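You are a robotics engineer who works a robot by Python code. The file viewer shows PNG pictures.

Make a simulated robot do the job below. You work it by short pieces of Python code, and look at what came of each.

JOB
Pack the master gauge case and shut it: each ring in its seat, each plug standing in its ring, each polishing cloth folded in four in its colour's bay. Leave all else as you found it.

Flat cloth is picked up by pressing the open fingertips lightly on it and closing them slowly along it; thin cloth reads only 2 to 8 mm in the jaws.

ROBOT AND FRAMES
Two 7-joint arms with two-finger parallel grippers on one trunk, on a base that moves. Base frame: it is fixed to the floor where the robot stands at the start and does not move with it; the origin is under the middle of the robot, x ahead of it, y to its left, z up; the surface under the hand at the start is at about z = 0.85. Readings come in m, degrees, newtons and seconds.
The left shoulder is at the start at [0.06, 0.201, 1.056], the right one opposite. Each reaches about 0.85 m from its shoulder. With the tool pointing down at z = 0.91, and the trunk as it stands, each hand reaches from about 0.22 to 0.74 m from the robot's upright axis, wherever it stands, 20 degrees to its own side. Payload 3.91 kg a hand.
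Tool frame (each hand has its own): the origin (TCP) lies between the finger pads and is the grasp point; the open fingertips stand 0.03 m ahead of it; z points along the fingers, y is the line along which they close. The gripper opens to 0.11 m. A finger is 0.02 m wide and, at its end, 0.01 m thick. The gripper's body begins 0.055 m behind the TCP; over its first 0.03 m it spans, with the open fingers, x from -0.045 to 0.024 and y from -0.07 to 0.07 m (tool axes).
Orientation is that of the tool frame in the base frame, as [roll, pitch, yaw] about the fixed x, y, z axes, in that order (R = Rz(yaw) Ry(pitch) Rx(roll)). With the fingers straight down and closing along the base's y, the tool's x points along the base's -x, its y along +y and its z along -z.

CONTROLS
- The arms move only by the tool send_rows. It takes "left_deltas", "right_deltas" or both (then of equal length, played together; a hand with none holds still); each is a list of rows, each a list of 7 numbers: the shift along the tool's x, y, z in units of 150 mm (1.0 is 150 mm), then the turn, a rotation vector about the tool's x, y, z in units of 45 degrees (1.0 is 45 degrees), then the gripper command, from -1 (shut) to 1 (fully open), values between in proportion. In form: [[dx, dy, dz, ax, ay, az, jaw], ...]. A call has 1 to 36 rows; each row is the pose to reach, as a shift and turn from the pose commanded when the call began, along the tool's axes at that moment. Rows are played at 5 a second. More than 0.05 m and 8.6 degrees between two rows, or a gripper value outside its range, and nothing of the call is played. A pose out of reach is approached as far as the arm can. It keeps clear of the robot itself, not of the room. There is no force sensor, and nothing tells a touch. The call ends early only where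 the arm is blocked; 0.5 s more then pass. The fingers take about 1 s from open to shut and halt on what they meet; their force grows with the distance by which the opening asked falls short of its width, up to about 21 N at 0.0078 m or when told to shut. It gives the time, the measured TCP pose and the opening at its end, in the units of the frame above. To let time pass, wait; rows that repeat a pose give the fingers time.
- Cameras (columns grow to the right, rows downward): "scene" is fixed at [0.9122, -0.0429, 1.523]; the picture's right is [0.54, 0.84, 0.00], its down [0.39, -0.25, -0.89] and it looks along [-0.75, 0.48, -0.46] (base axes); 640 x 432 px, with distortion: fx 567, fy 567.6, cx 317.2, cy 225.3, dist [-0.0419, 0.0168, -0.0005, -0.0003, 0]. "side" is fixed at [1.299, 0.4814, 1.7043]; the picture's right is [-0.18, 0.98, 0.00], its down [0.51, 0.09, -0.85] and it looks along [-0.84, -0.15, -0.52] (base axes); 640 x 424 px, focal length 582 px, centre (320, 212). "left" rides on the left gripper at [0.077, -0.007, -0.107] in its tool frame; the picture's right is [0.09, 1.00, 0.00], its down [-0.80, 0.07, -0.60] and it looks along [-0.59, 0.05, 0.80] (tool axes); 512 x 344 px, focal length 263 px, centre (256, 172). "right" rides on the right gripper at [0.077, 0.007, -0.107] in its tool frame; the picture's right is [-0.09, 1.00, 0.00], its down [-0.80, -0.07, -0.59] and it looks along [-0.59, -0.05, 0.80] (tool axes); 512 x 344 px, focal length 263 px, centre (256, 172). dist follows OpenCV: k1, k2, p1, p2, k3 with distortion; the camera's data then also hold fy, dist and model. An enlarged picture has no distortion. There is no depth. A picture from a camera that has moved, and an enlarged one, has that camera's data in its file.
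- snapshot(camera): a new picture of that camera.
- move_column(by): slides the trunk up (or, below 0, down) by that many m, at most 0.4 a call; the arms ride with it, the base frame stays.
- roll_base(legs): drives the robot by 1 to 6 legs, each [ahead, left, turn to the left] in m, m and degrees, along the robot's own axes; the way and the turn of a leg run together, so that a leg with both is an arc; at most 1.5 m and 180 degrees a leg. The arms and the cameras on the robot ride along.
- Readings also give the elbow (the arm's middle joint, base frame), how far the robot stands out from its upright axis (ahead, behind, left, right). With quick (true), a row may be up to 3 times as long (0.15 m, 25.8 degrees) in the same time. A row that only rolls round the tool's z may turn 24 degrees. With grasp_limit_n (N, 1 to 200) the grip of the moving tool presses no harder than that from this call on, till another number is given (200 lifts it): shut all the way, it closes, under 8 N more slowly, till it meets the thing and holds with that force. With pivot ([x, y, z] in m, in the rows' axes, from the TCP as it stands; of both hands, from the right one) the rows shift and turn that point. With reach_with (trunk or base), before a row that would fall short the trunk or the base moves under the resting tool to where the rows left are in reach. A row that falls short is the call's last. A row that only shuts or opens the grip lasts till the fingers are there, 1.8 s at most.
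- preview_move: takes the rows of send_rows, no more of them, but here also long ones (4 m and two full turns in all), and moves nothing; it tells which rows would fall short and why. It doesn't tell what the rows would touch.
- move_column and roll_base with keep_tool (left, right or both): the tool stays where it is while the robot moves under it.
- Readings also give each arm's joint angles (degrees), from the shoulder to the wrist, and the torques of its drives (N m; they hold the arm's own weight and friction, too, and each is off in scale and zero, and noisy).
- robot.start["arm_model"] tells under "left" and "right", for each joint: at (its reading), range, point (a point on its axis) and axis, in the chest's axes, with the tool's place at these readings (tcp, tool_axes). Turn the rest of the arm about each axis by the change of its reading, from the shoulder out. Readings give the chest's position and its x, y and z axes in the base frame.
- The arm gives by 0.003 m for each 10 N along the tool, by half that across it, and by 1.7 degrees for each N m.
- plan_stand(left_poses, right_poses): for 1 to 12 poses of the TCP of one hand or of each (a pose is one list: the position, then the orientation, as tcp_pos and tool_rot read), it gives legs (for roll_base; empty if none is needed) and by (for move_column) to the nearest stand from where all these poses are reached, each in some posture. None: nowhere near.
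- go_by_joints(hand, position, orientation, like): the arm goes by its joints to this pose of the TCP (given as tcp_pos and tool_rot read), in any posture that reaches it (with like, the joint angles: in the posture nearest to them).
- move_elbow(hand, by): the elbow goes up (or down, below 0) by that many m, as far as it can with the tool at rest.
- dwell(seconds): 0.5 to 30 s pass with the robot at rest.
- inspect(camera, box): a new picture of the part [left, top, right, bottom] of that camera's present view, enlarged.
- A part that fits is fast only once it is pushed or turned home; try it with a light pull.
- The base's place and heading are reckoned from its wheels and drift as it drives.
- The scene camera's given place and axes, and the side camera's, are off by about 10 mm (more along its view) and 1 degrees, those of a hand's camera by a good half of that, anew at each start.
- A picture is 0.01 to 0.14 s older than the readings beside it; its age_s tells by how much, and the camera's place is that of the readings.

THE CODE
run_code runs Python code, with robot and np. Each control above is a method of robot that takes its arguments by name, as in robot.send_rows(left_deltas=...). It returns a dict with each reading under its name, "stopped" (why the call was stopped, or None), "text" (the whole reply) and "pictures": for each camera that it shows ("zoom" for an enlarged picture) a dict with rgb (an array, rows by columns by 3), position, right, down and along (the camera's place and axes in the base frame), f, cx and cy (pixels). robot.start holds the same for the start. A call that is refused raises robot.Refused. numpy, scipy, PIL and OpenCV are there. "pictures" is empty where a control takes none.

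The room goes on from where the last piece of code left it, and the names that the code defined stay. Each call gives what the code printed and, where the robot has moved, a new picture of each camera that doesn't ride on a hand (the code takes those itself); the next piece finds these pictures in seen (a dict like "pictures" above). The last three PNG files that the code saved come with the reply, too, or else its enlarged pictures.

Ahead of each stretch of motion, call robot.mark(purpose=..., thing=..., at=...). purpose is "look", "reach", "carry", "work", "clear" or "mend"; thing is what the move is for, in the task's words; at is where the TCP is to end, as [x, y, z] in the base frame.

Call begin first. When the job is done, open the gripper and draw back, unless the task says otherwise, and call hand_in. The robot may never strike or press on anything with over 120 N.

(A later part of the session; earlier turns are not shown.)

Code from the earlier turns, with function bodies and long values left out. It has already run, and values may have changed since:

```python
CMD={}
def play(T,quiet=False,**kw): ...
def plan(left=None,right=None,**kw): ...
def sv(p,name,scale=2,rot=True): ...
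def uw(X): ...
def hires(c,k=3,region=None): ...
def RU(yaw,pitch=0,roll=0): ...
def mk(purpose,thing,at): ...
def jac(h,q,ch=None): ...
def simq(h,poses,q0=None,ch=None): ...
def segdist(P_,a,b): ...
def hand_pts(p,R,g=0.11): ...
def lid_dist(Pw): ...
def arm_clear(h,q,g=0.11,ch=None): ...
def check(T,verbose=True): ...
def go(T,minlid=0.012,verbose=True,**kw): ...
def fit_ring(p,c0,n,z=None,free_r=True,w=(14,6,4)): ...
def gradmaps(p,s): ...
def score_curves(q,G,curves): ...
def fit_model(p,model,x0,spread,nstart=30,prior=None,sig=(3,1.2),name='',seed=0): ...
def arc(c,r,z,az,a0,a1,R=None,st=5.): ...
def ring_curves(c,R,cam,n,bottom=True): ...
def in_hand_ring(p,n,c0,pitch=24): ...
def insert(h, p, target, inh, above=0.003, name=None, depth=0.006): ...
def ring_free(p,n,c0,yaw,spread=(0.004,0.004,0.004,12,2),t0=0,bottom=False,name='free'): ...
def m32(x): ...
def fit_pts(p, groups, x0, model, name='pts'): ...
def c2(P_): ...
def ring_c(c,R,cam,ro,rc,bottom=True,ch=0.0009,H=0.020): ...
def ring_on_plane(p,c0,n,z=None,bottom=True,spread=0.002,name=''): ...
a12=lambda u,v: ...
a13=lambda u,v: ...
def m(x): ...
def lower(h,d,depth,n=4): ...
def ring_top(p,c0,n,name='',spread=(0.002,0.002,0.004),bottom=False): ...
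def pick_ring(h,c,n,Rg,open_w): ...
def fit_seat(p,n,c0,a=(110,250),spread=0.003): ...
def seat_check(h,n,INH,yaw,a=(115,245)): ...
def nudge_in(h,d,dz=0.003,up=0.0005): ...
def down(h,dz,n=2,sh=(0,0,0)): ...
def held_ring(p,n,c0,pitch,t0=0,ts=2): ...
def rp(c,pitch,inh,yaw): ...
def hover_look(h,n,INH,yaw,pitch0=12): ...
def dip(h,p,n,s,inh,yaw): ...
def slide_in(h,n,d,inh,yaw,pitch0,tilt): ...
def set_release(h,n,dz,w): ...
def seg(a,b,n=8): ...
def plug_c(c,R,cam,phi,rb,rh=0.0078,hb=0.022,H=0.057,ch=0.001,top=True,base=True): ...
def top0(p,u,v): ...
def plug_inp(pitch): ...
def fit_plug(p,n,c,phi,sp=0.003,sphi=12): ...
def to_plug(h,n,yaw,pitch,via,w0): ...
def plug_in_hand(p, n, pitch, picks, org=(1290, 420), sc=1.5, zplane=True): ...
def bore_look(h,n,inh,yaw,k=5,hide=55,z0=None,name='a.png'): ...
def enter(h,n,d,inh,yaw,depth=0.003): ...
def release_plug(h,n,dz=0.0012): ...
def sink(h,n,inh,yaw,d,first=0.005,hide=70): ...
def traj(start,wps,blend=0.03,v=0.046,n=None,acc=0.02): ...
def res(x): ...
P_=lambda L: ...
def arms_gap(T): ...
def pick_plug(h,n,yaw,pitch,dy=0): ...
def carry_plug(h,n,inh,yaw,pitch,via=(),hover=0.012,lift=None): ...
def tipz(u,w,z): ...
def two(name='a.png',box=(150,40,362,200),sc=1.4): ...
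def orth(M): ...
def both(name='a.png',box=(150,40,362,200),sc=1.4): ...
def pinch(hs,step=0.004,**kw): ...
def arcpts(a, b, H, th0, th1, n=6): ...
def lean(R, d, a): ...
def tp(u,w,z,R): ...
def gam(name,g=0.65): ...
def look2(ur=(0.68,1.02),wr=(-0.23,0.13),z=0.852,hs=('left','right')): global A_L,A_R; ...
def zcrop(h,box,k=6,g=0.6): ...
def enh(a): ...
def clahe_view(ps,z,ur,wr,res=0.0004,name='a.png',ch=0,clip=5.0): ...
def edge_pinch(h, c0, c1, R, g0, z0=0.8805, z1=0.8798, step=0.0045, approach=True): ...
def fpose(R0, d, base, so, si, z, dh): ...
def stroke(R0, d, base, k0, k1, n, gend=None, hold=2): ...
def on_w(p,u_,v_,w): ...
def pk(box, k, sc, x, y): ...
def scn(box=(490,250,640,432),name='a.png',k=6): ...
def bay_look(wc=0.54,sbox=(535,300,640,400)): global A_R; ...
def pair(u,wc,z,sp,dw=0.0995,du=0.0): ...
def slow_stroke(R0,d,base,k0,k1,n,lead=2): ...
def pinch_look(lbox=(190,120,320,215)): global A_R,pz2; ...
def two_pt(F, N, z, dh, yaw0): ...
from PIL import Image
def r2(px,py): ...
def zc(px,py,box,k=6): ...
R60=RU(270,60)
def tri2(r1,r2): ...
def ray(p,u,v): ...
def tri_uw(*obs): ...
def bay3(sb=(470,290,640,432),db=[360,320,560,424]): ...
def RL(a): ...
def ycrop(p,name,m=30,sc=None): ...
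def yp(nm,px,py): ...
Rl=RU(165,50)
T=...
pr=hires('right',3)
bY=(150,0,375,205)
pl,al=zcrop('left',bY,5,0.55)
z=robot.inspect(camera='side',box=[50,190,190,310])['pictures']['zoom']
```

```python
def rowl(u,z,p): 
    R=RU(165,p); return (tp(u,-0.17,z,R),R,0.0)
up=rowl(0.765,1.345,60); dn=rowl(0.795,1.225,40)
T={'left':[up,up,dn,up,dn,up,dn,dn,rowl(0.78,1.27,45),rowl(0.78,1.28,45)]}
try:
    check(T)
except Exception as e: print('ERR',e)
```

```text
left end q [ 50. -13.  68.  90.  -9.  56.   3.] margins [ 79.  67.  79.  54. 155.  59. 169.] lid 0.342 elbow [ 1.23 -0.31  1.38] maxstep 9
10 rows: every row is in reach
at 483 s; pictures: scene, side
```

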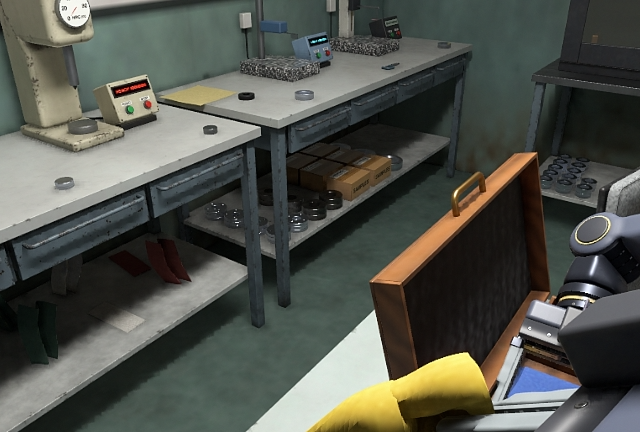

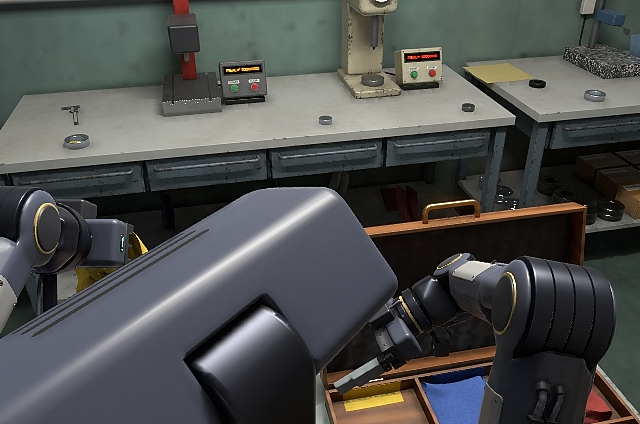

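```python
T={'left':[up,up,dn,dn,up,up,dn,dn,rowl(0.785,1.25,43),rowl(0.78,1.26,45)]}
mk('work','yellow polishing cloth',T['left'][-1][0])
play(T,quick=True)
def ylook(bL=(130,0,395,205),bR=(150,0,360,230),kL=4,kR=4):
    global SL,SR
    pl,al=zcrop('left',bL,kL,0.55); Image.fromarray(al).save('a.png')
    pr,ar=zcrop('right',bR,kR,0.75); Image.fromarray(ar).save('b.png')
    SL=robot.snapshot(camera='left')['pictures']['left']; SL['cam']='left'
    SR=robot.snapshot(camera='right')['pictures']['right']; SR['cam']='right'
ylook()
```

```text
t=485.7 stopped=None
 left pos [0.8107, 0.1364, 1.28] rot [180.0, 44.8, 7.0] gap 0.0021 err_mm [ 2.8 -0.8 -1.2] 0.2deg q [47.0, -14.2, 64.4, 94.1, -8.3, 52.9, 2.4]
at 489 s; pictures: scene, side, a.png, b.png
```

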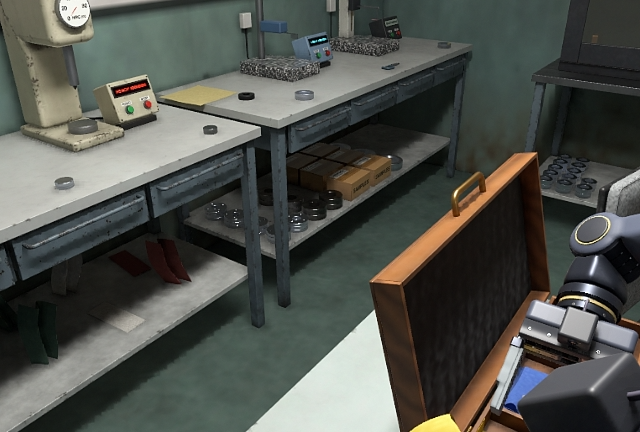

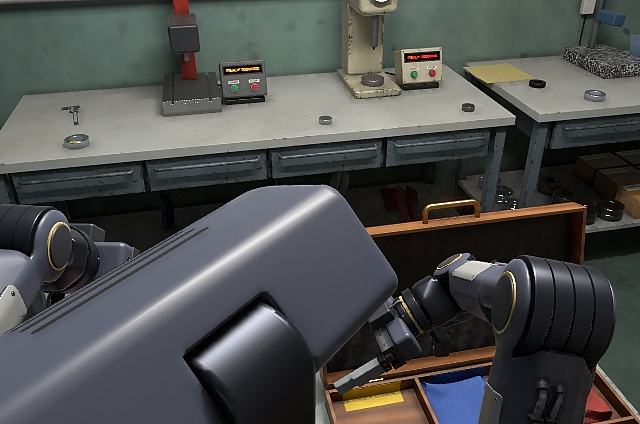

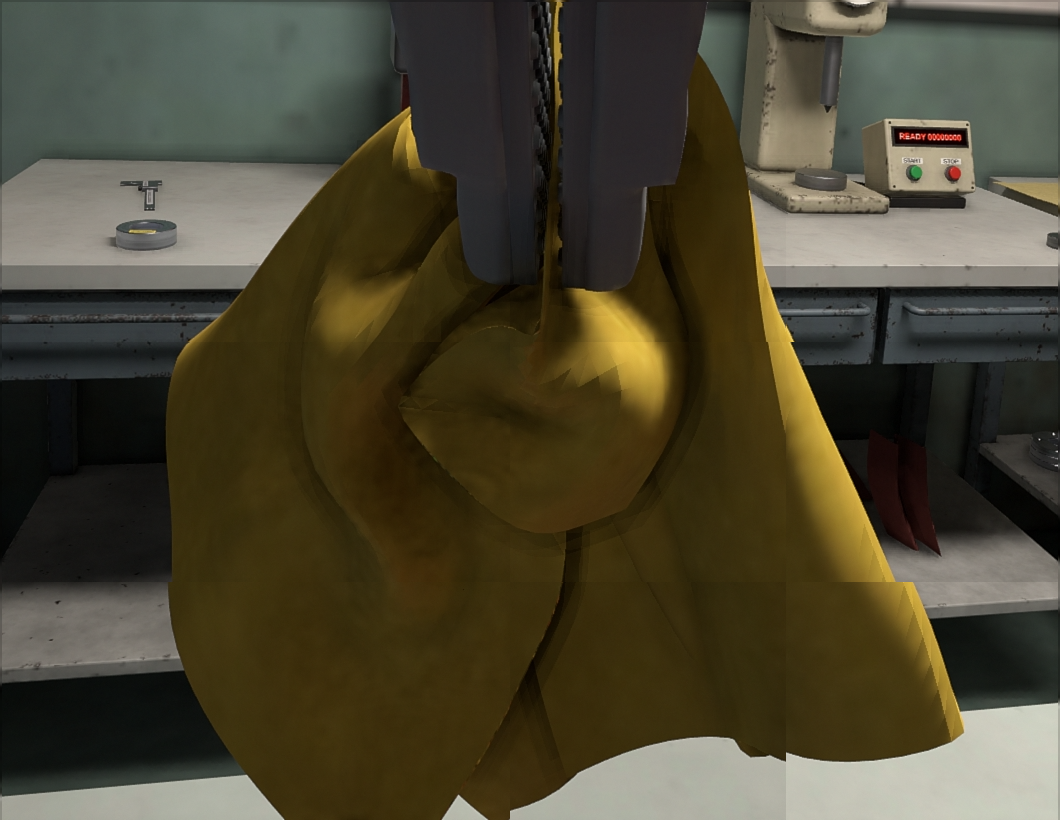

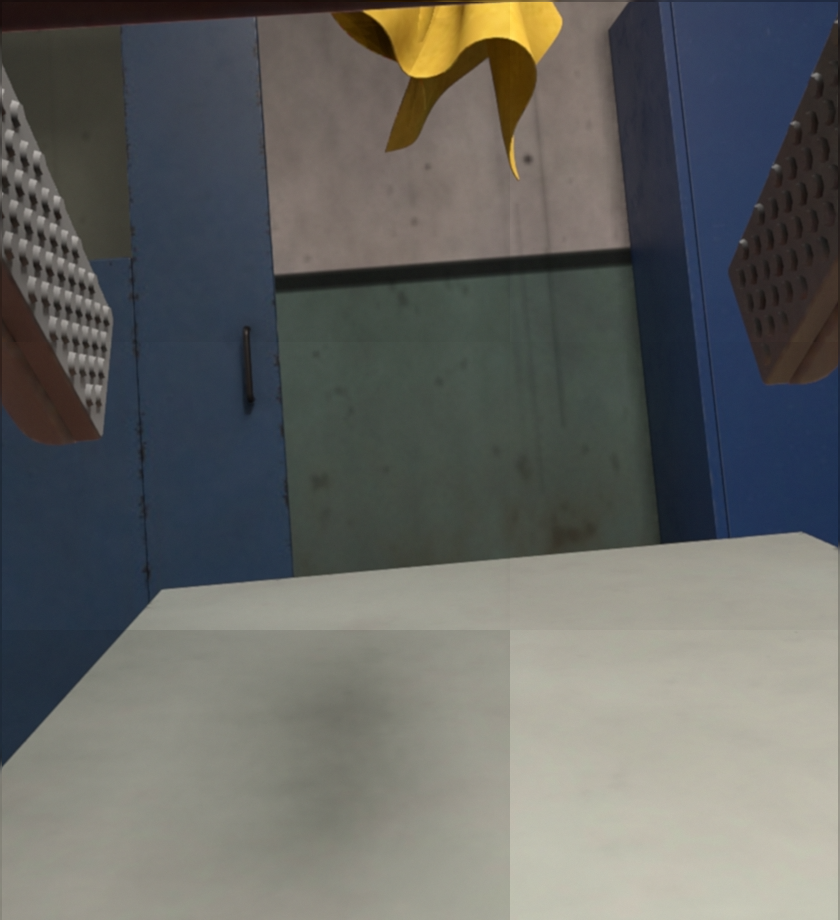

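```python
SR0=SR
bR=(150,0,360,230)
pr,ar=zcrop('right',(205,170,290,235),6,0.75); Image.fromarray(ar).resize((ar.shape[1]*2,ar.shape[0]*2),Image.BICUBIC).save('b.png')
pl,al=zcrop('left',(130,0,395,205),4,0.55); Image.fromarray(al).save('a.png')
for nm,(px,py) in dict(c1=(387,151),c2=(519,181),lobe=(420,78),l=(333,14),r=(562,20)).items():
    print(nm,[np.round(on_w(SR,*zc(px,py,bR,4),w),3).tolist() for w in (-0.10,-0.15,-0.2,-0.25)])
```

```text
c1 [[0.788, -0.1, 1.127], [0.786, -0.15, 1.137], [0.785, -0.2, 1.146], [0.783, -0.25, 1.156]]
c2 [[0.744, -0.1, 1.113], [0.736, -0.15, 1.121], [0.728, -0.2, 1.129], [0.72, -0.25, 1.137]]
lobe [[0.775, -0.1, 1.151], [0.771, -0.15, 1.165], [0.768, -0.2, 1.178], [0.764, -0.25, 1.191]]
l [[0.803, -0.1, 1.176], [0.803, -0.15, 1.193], [0.804, -0.2, 1.209], [0.804, -0.25, 1.226]]
r [[0.724, -0.1, 1.168], [0.713, -0.15, 1.184], [0.702, -0.2, 1.2], [0.691, -0.25, 1.216]]
at 489 s; pictures: b.png, a.png
```

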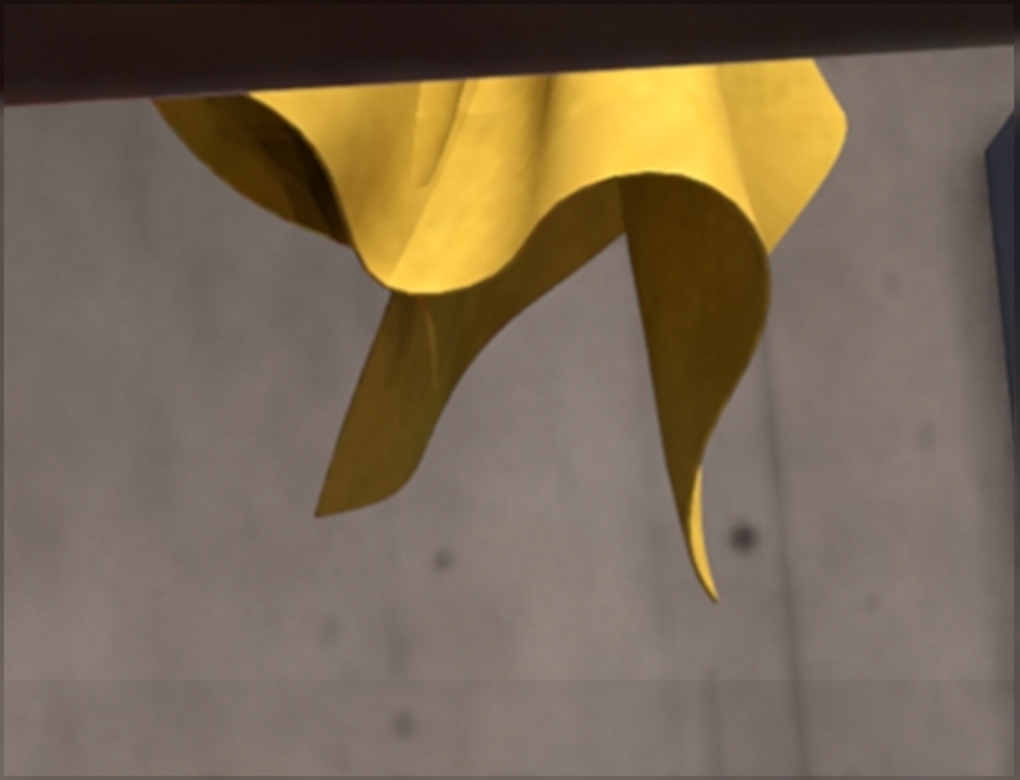

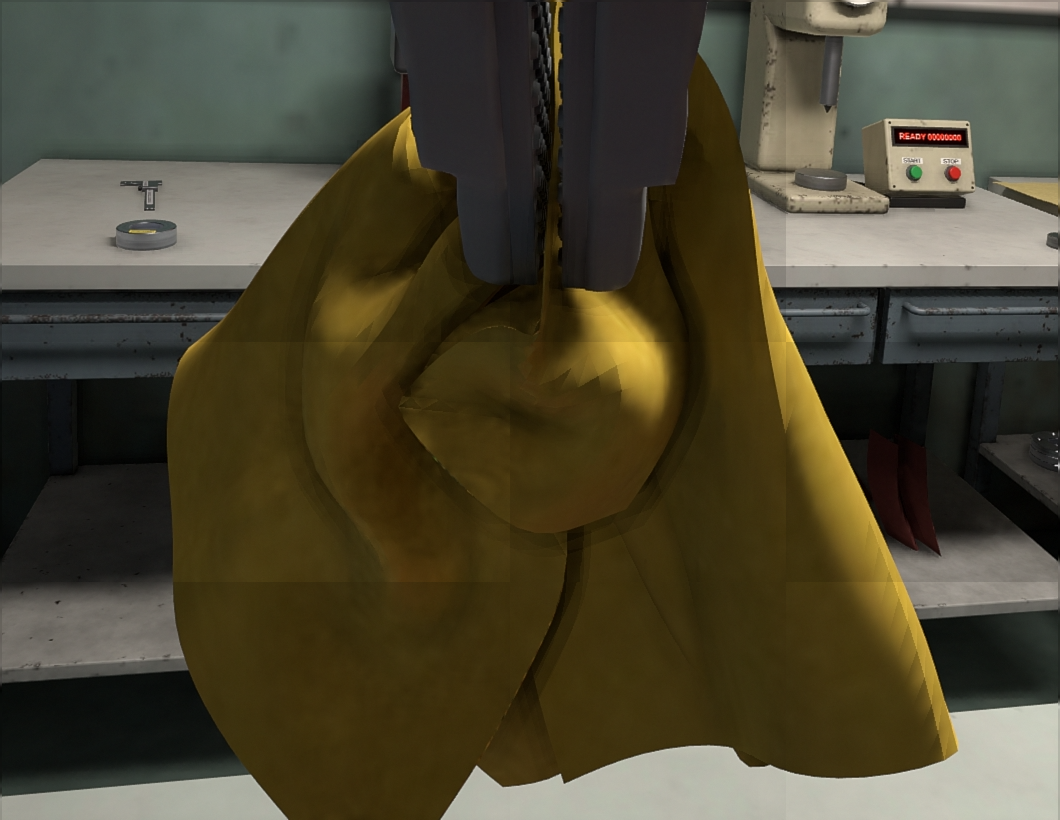

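```python
bL=(130,0,395,205); b2=(205,170,290,235)
for nm,pl_ in dict(a=(563,781),b=(503,786),c=(957,750),d=(755,766)).items():
    for nr,pr_ in dict(c2=(716,601),c1=(316,516),lobe=(400,293),r=(847,128),bump=(769,270)).items():
        X,e=tri_uw((SL,zc(*pl_,bL,4)),(SR,zc(*pr_,b2,12)))
        if max(np.abs(e[0]).max(),np.abs(e[1]).max())<6: print(nm,nr,X,e)
```

```text
a c2 [ 0.7353 -0.1521  1.1225] [array([ 0.2, -1.4]), array([-0.3,  0.5])]
b c2 [ 0.7341 -0.165   1.1235] [array([-0. ,  0.4]), array([ 0.1, -0.2])]
d lobe [ 0.7755 -0.1274  1.1586] [array([-0. ,  0.6]), array([ 0.2, -0.2])]
at 489 s; pictures: none, as the robot has not moved
```

```python
R115=RU(270,115)
T=plan(right=[(tp(0.765,-0.02,1.085,RU(270,90)),RU(270,90),0.06),(tp(0.738,-0.115,1.115,R115),R115,0.04,0.8)])
print(arms_gap(T)); check(T)
T2={'right':list(T['right'])+[(tp(0.737,-0.145,1.13,R115),R115,0.04),(tp(0.736,-0.175,1.144,R115),R115,0.04)]}
check(T2)
```

```text
0.13238228553910766
right end q [  -4.   55.    4.   90.   95.   89. -145.] margins [125.  63. 125.  56.  69.  26.  27.] lid 0.043 elbow [0.92 0.21 1.24] maxstep 7
10 rows: every row is in reach
right end q [ -10.   56.    7.   87.  100.   82. -144.] margins [119.  62. 125.  56.  64.  26.  27.] lid 0.043 elbow [0.92 0.18 1.25] maxstep 7
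12 rows: every row is in reach
at 489 s; pictures: scene, side
```

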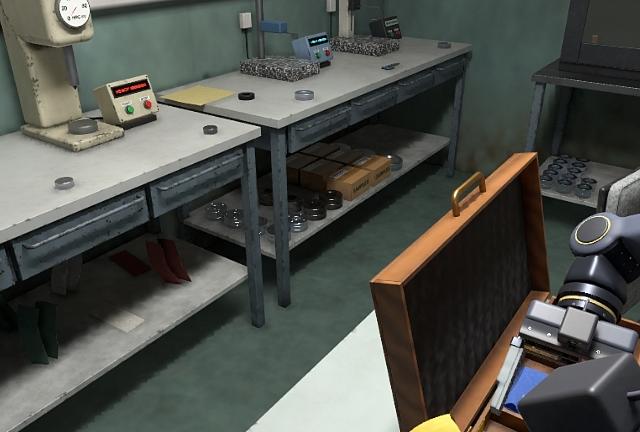

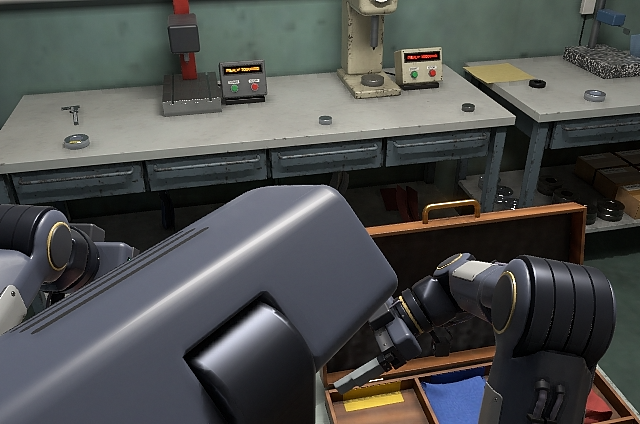

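```python
Rg=RU(261,115)
dg=uw(Rg[:,2]); print(dg)
tipg=np.array([0.735,-0.174,1.144])
pre=tipg-0.062*dg
mk('reach','yellow polishing cloth',tp(*tipg,Rg))
T=plan(right=[(tp(0.77,-0.02,1.085,RU(264,90)),RU(264,90),0.06),(tp(*pre,Rg),Rg,0.04,0.8)])
go(T)
bR=(140,20,370,230)
ylook(bR=bR)
```

```text
[-0.1418 -0.8951  0.4226]
right end q [  -5.   51.    4.   99.  103.   85. -155.] margins [124.  67. 125.  49.  61.  30.  17.] lid 0.080 elbow [0.93 0.21 1.26] maxstep 8
10 rows: every row is in reach
t=491.0 stopped=None
 right pos [0.7293, 0.1967, 1.1049] rot [0.0, 65.1, -77.2] gap 0.0405 err_mm [ 1.4  1.5 -0.2] 0.2deg q [-4.2, 50.9, 4.5, 100.0, 103.2, 84.6, -155.3]
at 491 s; pictures: scene, side, a.png, b.png
```

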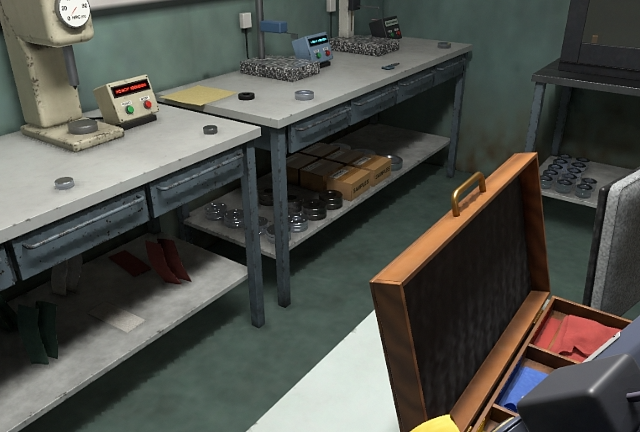

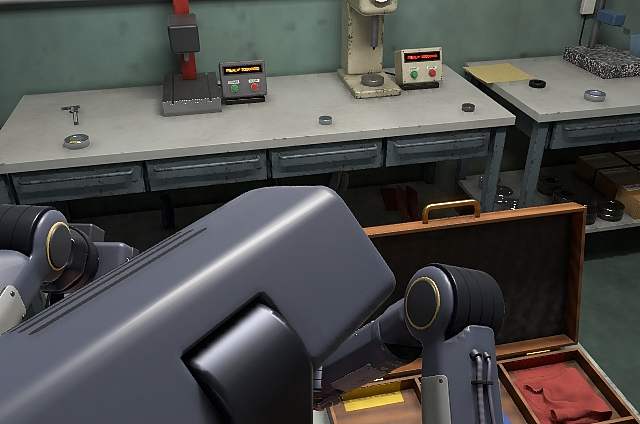

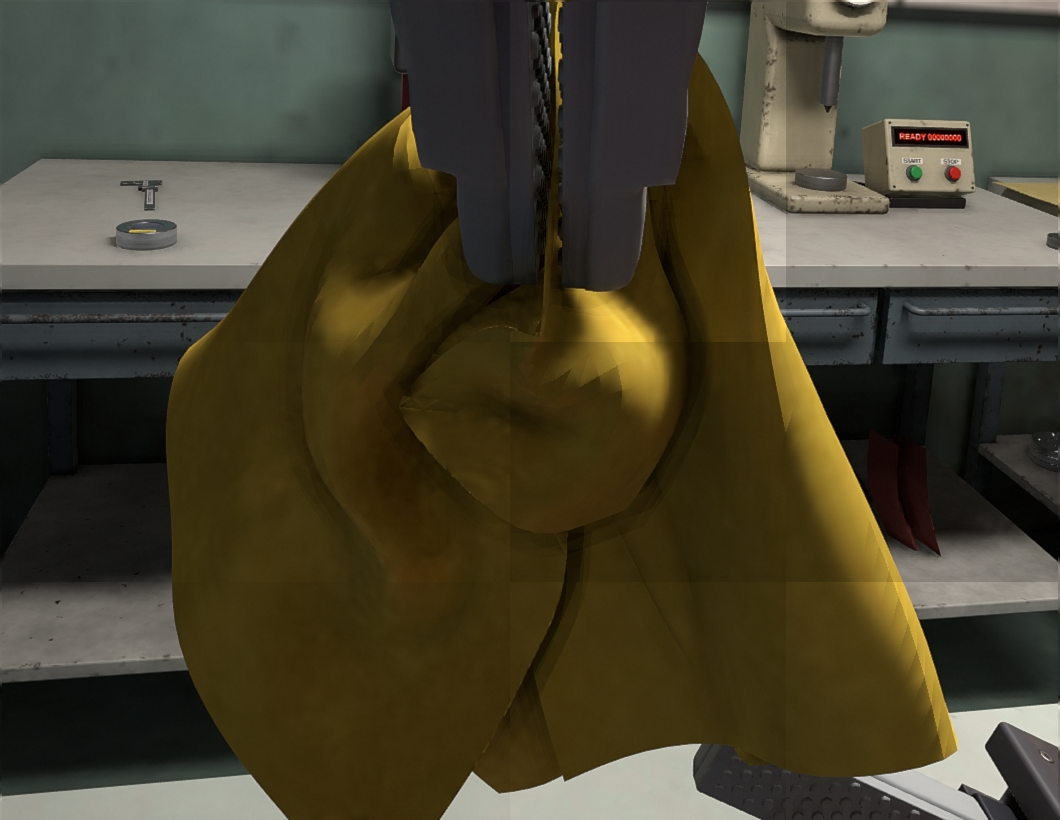

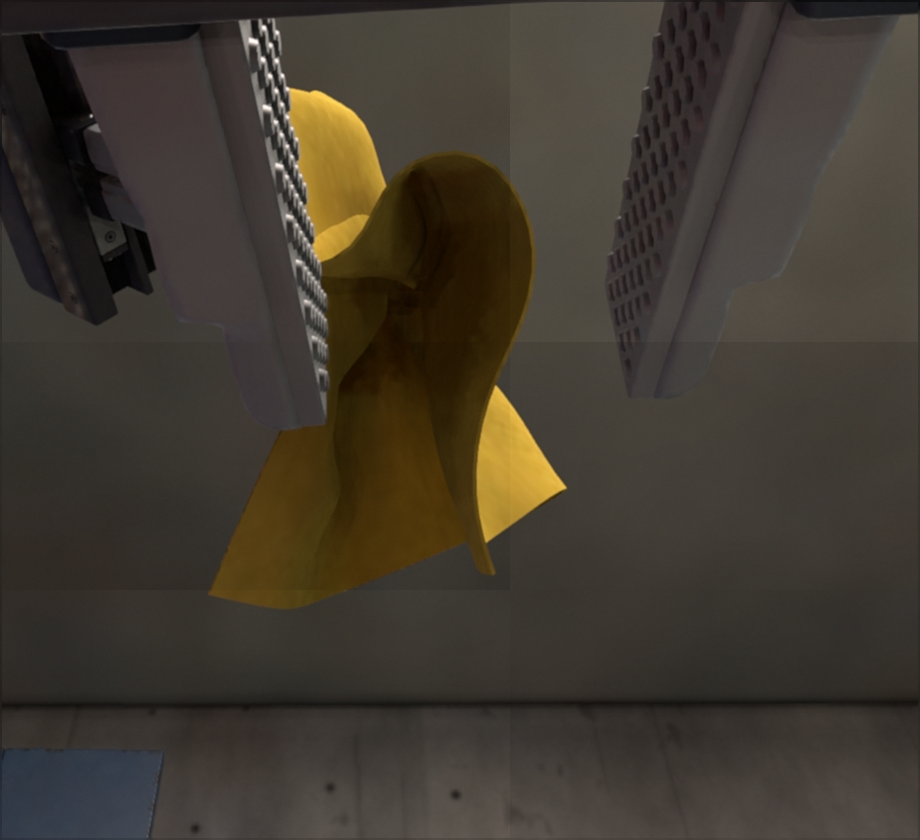

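```python
print('c2 R0+R',tri_uw((SR0,zc(716,601,b2,12)),(SR,zc(491,573,bR,4))))
print('c2 L+R',tri_uw((SL,zc(500,793,bL,4)),(SR,zc(491,573,bR,4))))
print('c2 La+R',tri_uw((SL,zc(564,780,bL,4)),(SR,zc(491,573,bR,4))))
print('c1',tri_uw((SR0,zc(316,516,b2,12)),(SR,zc(209,595,bR,4))))
print('r',tri_uw((SR0,zc(847,128,b2,12)),(SR,zc(566,488,bR,4))))
print('bump',tri_uw((SR0,zc(769,270,b2,12)),(SR,zc(535,260,bR,4))))
print('twist',tri_uw((SR0,zc(698,480,b2,12)),(SR,zc(476,470,bR,4))))
```

```text
c2 R0+R (array([ 0.7335, -0.1678,  1.1242]), [array([ 0.1, -0. ]), array([-0.2, -0. ])])
c2 L+R (array([ 0.7343, -0.1658,  1.1219]), [array([-0.2,  0.3]), array([ 0.2, -0.4])])
c2 La+R (array([ 0.7342, -0.155 ,  1.1182]), [array([ 3.8, -5.3]), array([-3. ,  7.6])])
c1 (array([ 0.7845, -0.1985,  1.1459]), [array([-0.5,  0.1]), array([ 1.2, -0.2])])
r (array([ 0.6976, -0.2191,  1.2046]), [array([-0.1, -0. ]), array([ 0.3, -0. ])])
bump (array([ 0.7289, -0.1245,  1.1578]), [array([-0.7, -0. ]), array([1.5, 0. ])])
twist (array([ 0.736 , -0.1579,  1.139 ]), [array([ 0.1, -0. ]), array([-0.2, -0. ])])
at 491 s; pictures: none, as the robot has not moved
```

```python
tipg=np.array([0.7345,-0.177,1.145])
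T={'right':[(tp(*(tipg-d*dg),Rg),Rg,g) for d,g in ((0.052,0.04),(0.036,0.038),(0.02,0.034),(0.007,0.028),(0.001,0.018),(0.0,0.008),(0.0,0.0))]}
go(T,verbose=False)
ylook(bR=bR)
```

```text
t=492.8 stopped=None
 right pos [0.7397, 0.1363, 1.1323] rot [0.6, 65.1, -76.4] gap 0.0018 err_mm [-1.5 -1.2 -0. ] 0.3deg q [-11.0, 52.4, 6.9, 94.7, 108.9, 78.2, -153.4]
at 493 s; pictures: scene, side, a.png, b.png
```

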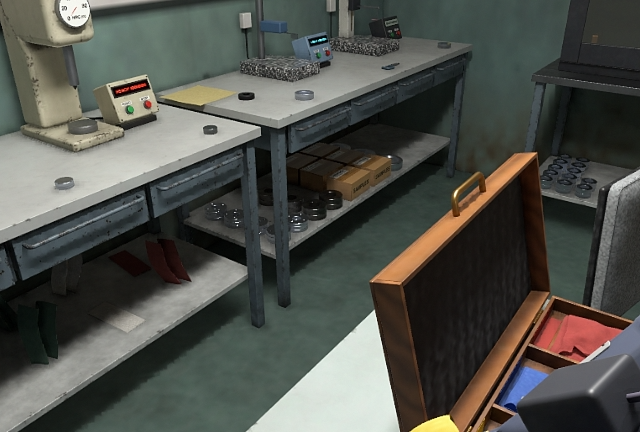

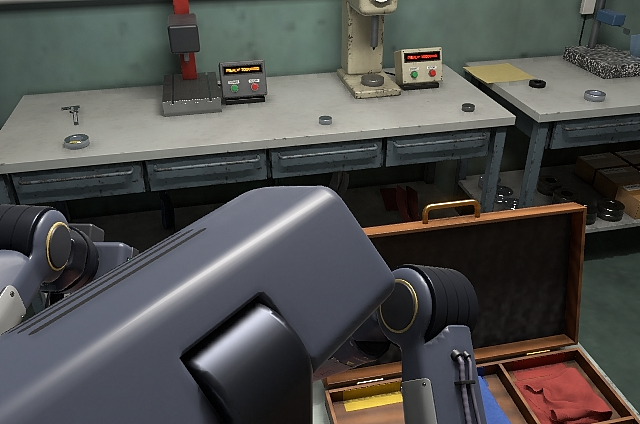

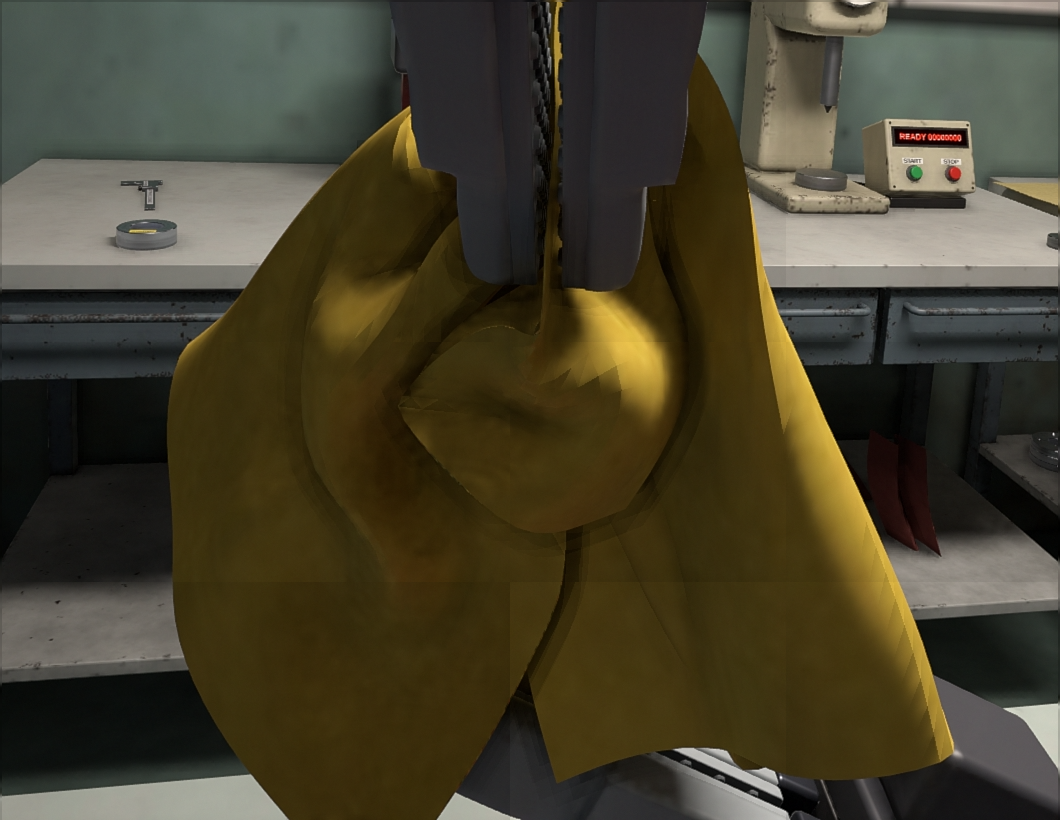

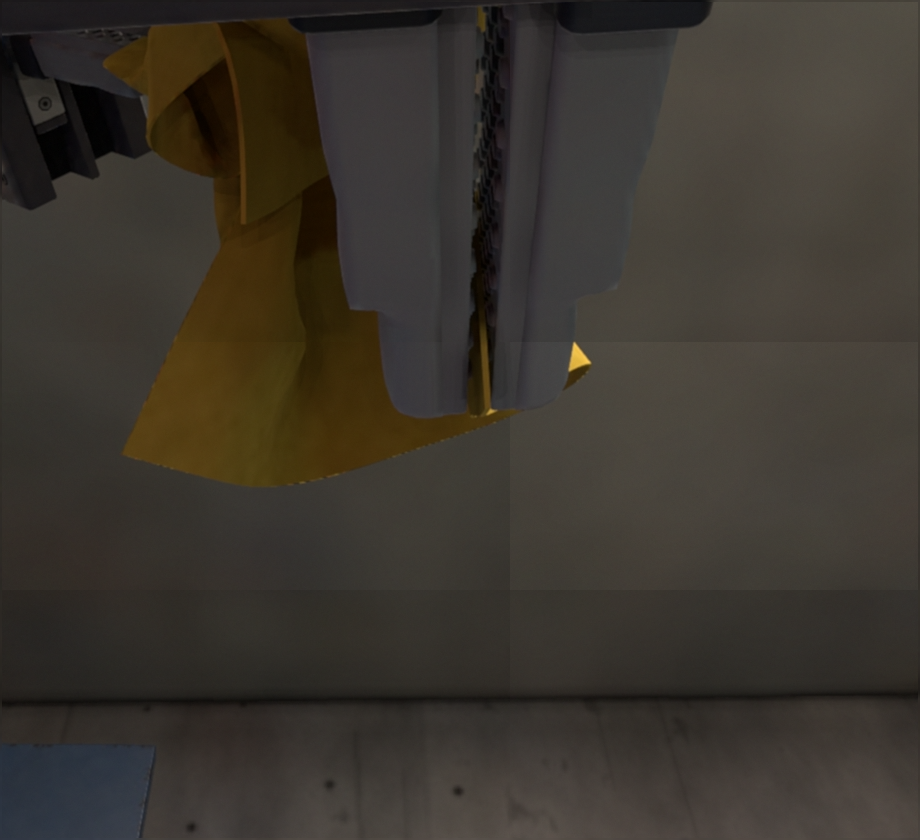

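```python
def interp_keys(keys,ns):
    from scipy.interpolate import PchipInterpolator
    K=np.array(keys,float); t=np.concatenate([[0],np.cumsum(ns)])
    f=PchipInterpolator(t,K); tt=np.arange(1,t[-1]+1)
    return f(tt)
def rows_from(K):  # u,w,z(tips),yaw,pitch,gap
    return [(tp(k[0],k[1],k[2],RU(k[3],k[4])),RU(k[3],k[4]),float(max(0,k[5]))) for k in K]
KR=interp_keys([(0.7345,-0.177,1.145,261,115,0),(0.75,-0.115,1.165,264,82,0),(0.765,-0.085,1.20,267,50,0),(0.78,-0.075,1.235,270,22,0)],[5,5,5])
KL=interp_keys([(0.78,-0.17,1.26,165,45,0),(0.78,-0.195,1.25,160,45,0),(0.78,-0.20,1.215,150,45,0),(0.78,-0.185,1.175,140,45,0)],[5,5,5])
print(np.round(np.linalg.norm(KR[:,:3]-KL[:,:3],axis=1),3))
T={'left':rows_from(KL),'right':rows_from(KR)}
print(arms_gap(T)); check(T)
```

```text
[0.12  0.119 0.119 0.12  0.121 0.12  0.118 0.117 0.116 0.117 0.118 0.119
 0.121 0.123 0.125]
0.07925734621823281
left end q [ 31.  -6.  38. 104.  13.  46. -44.] margins [ 83.  70.  85.  48. 151.  62. 128.] lid 0.342 elbow [ 1.21 -0.34  1.38] maxstep 4
right end q [-45.  34. -22.  50.  14.  97. -63.] margins [ 84.  71. 125.  48.  60.  18.  24.] lid 0.099 elbow [1.06 0.13 1.36] maxstep 9
15 rows: every row is in reach
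at 493 s; pictures: scene, side
```

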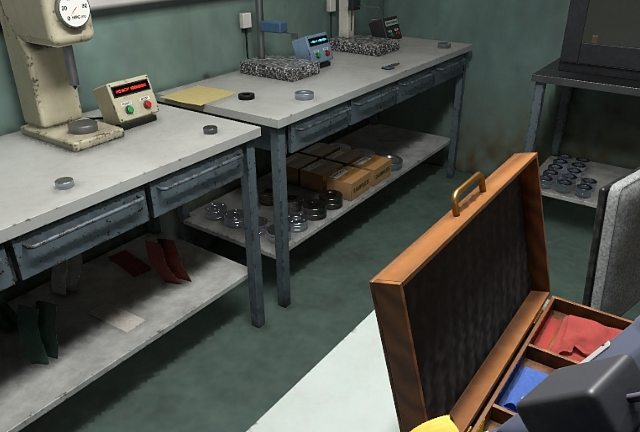

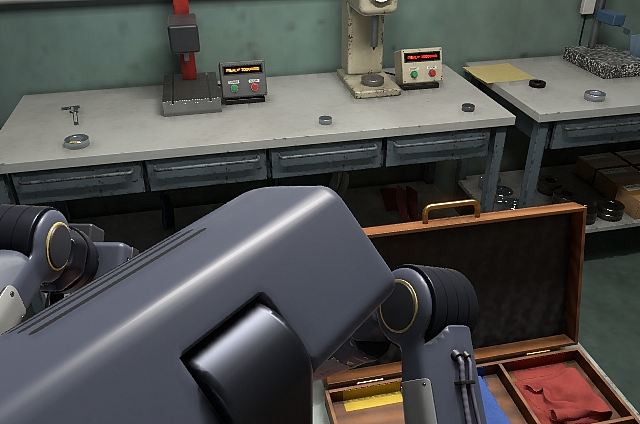

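```python
KR=interp_keys([(0.7345,-0.177,1.145,261,115,0),(0.75,-0.115,1.165,264,82,0),(0.765,-0.085,1.20,267,50,0),(0.78,-0.075,1.235,270,22,0)],[5,5,4])
KL=interp_keys([(0.78,-0.17,1.26,165,45,0),(0.78,-0.195,1.25,160,45,0),(0.78,-0.20,1.215,150,45,0),(0.78,-0.185,1.175,140,45,0)],[5,5,4])
print(np.abs(np.diff(KR[:,4])).max())
T={'left':rows_from(KL),'right':rows_from(KR)}
mk('carry','yellow polishing cloth',T['right'][-1][0])
go(T,verbose=False)
ylook(bL=(60,0,400,230),bR=(110,0,400,230),kL=3,kR=3)
```

```text
7.206686046511628
t=496.7 stopped=None
 left pos [0.8108, 0.1132, 1.1946] rot [-179.7, 44.8, -17.4] gap 0.0021 err_mm [-1.9 -0.9 -1.6] 0.5deg q [30.6, -6.2, 37.6, 104.3, 12.7, 46.2, -42.5]
 right pos [0.7469, 0.2317, 1.2639] rot [179.9, 22.0, 111.7] gap 0.0018 err_mm [-0.2 -1.4  1.1] 0.3deg q [-44.8, 34.0, -22.0, 49.9, 14.1, 97.2, -62.6]
at 497 s; pictures: scene, side, a.png, b.png
```

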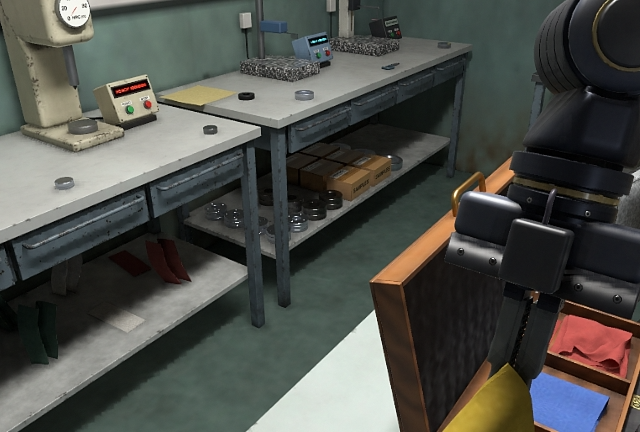

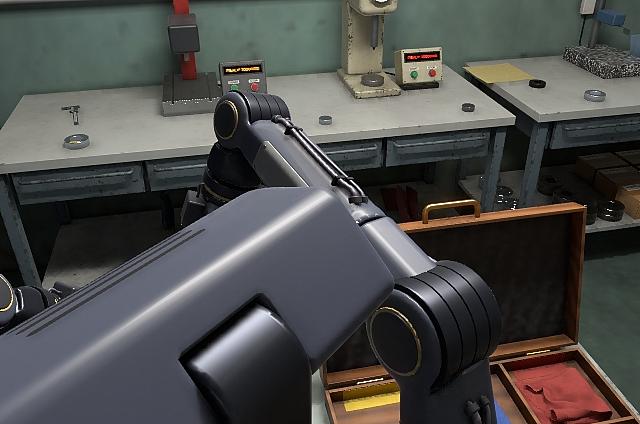

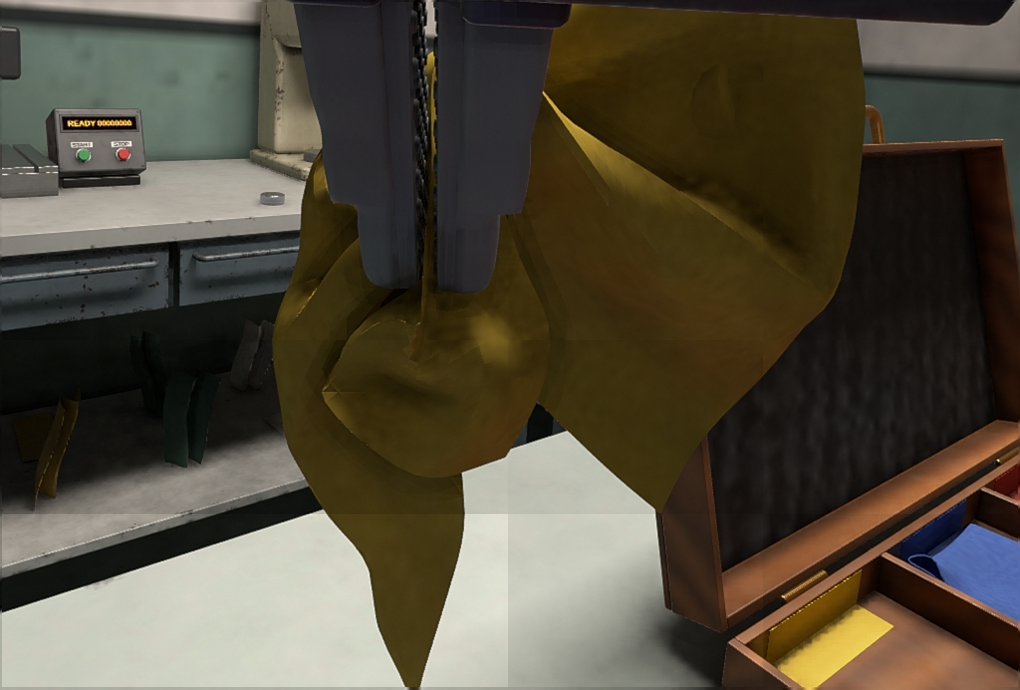

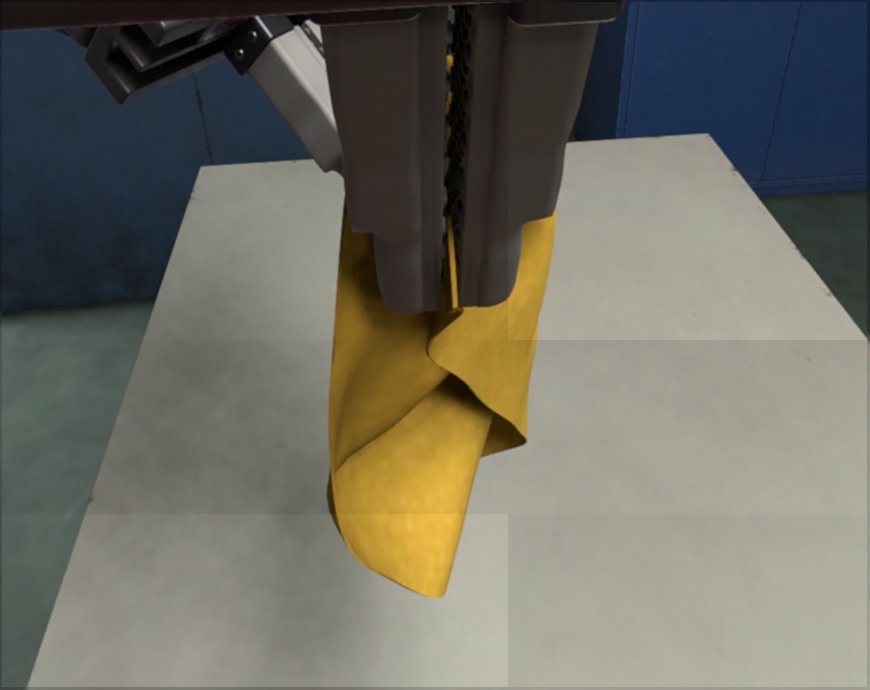

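```python
KL=interp_keys([(0.78,-0.185,1.175,140,45,0.03),(0.805,-0.22,1.185,132,46,0.06),(0.80,-0.29,1.14,110,50,0.09),(0.78,-0.30,1.07,90,54,0.09)],[2,4,4])
T={'left':[(CMD['left'][0],CMD['left'][1],0.03)]+rows_from(KL)}
mk('reach','yellow polishing cloth',T['left'][-1][0])
go(T)
robot.dwell(seconds=0.5) if False else None
ylook(bL=(150,0,360,230),bR=(150,0,360,230),kL=4,kR=4)
```

```text
left end q [  36.   24.   16.   81.   25.   88. -114.] margins [ 93.  74. 110.  48. 133.  27.  58.] lid 0.337 elbow [ 1.07 -0.43  1.32] maxstep 11
11 rows: every row is in reach
t=500.2 stopped=None
 left pos [0.8462, -0.0088, 1.0878] rot [-179.6, 54.1, -67.7] gap 0.0898 err_mm [ 1.5 -0.3  0.2] 0.3deg q [35.4, 23.8, 15.0, 81.8, 25.9, 87.5, -113.8]
at 504 s; pictures: scene, side, a.png, b.png
```

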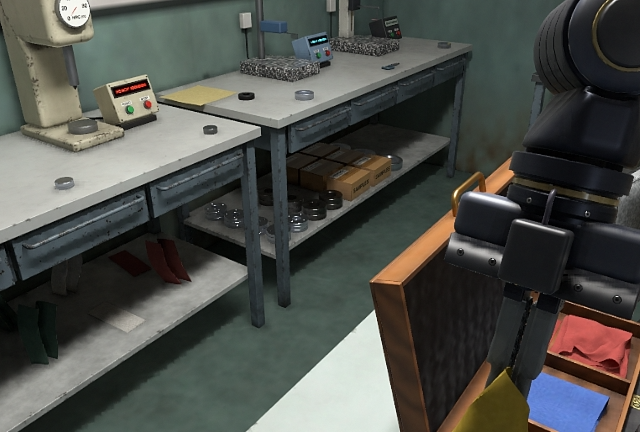

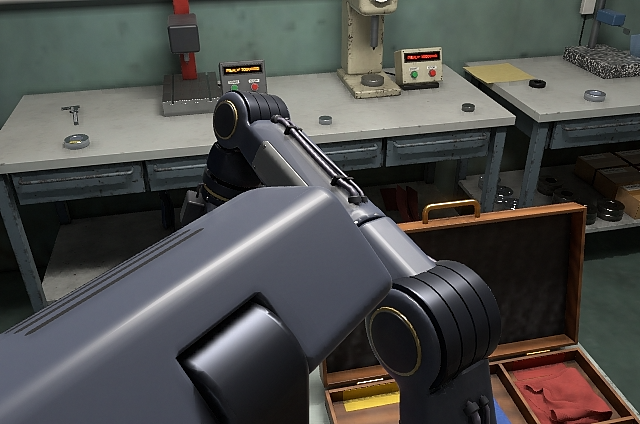

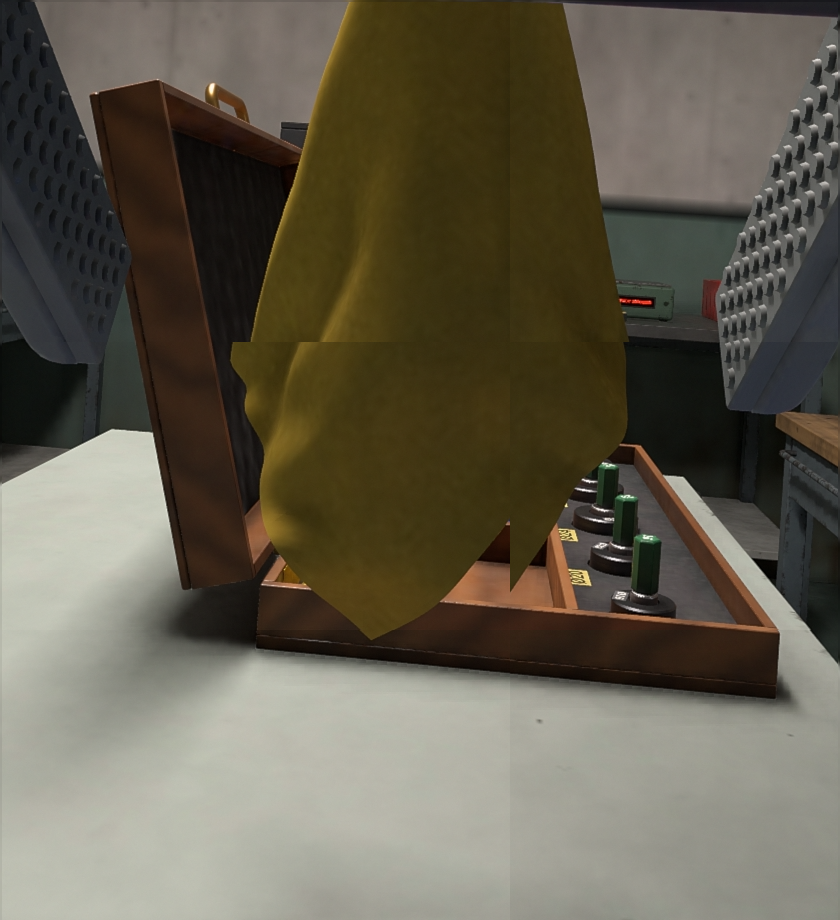

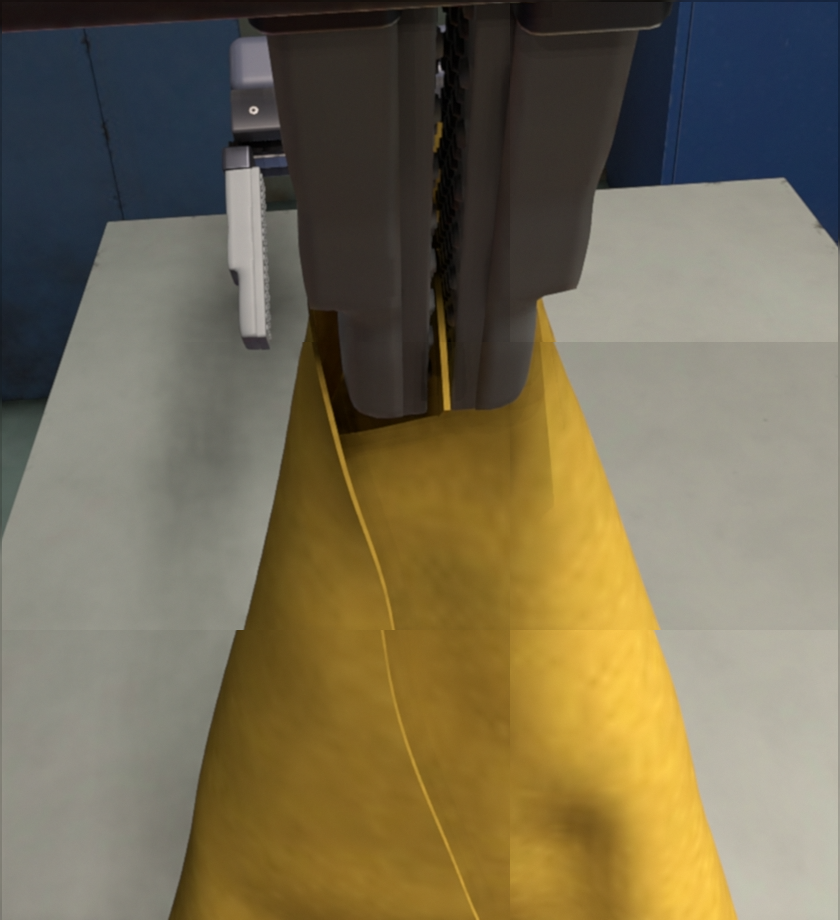

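```python
ylook(bL=(150,0,360,230),bR=(150,0,360,230),kL=4,kR=4)
for tgt in [(0.80,-0.04,1.22,350,0),(0.82,-0.03,1.22,355,-5),(0.84,-0.02,1.22,360,0)]:
    KR=interp_keys([(0.78,-0.075,1.235,270,22,0),tgt+(0,)],[12])
    check({'right':rows_from(KR)})
```

```text
right end q [ -46.   36.  -13.   49.   -9.  107. -138.] margins [ 83.  76. 126.  35. 151.   1.  34.] lid 0.201 elbow [1.05 0.12 1.36] maxstep 7
12 rows: every row is in reach
right end q [ -49.   29.  -12.   60.  -14.  101. -140.] margins [ 80.  78. 126.  39. 150.   3.  32.] lid 0.205 elbow [1.09 0.14 1.38] maxstep 7
12 rows: every row is in reach
right end q [ -47.   27.   -9.   61.  -12.  104. -145.] margins [ 82.  80. 126.  41. 151.   3.  27.] lid 0.203 elbow [1.09 0.15 1.38] maxstep 7
12 rows: every row is in reach
at 505 s; pictures: scene, side, a.png, b.png
```

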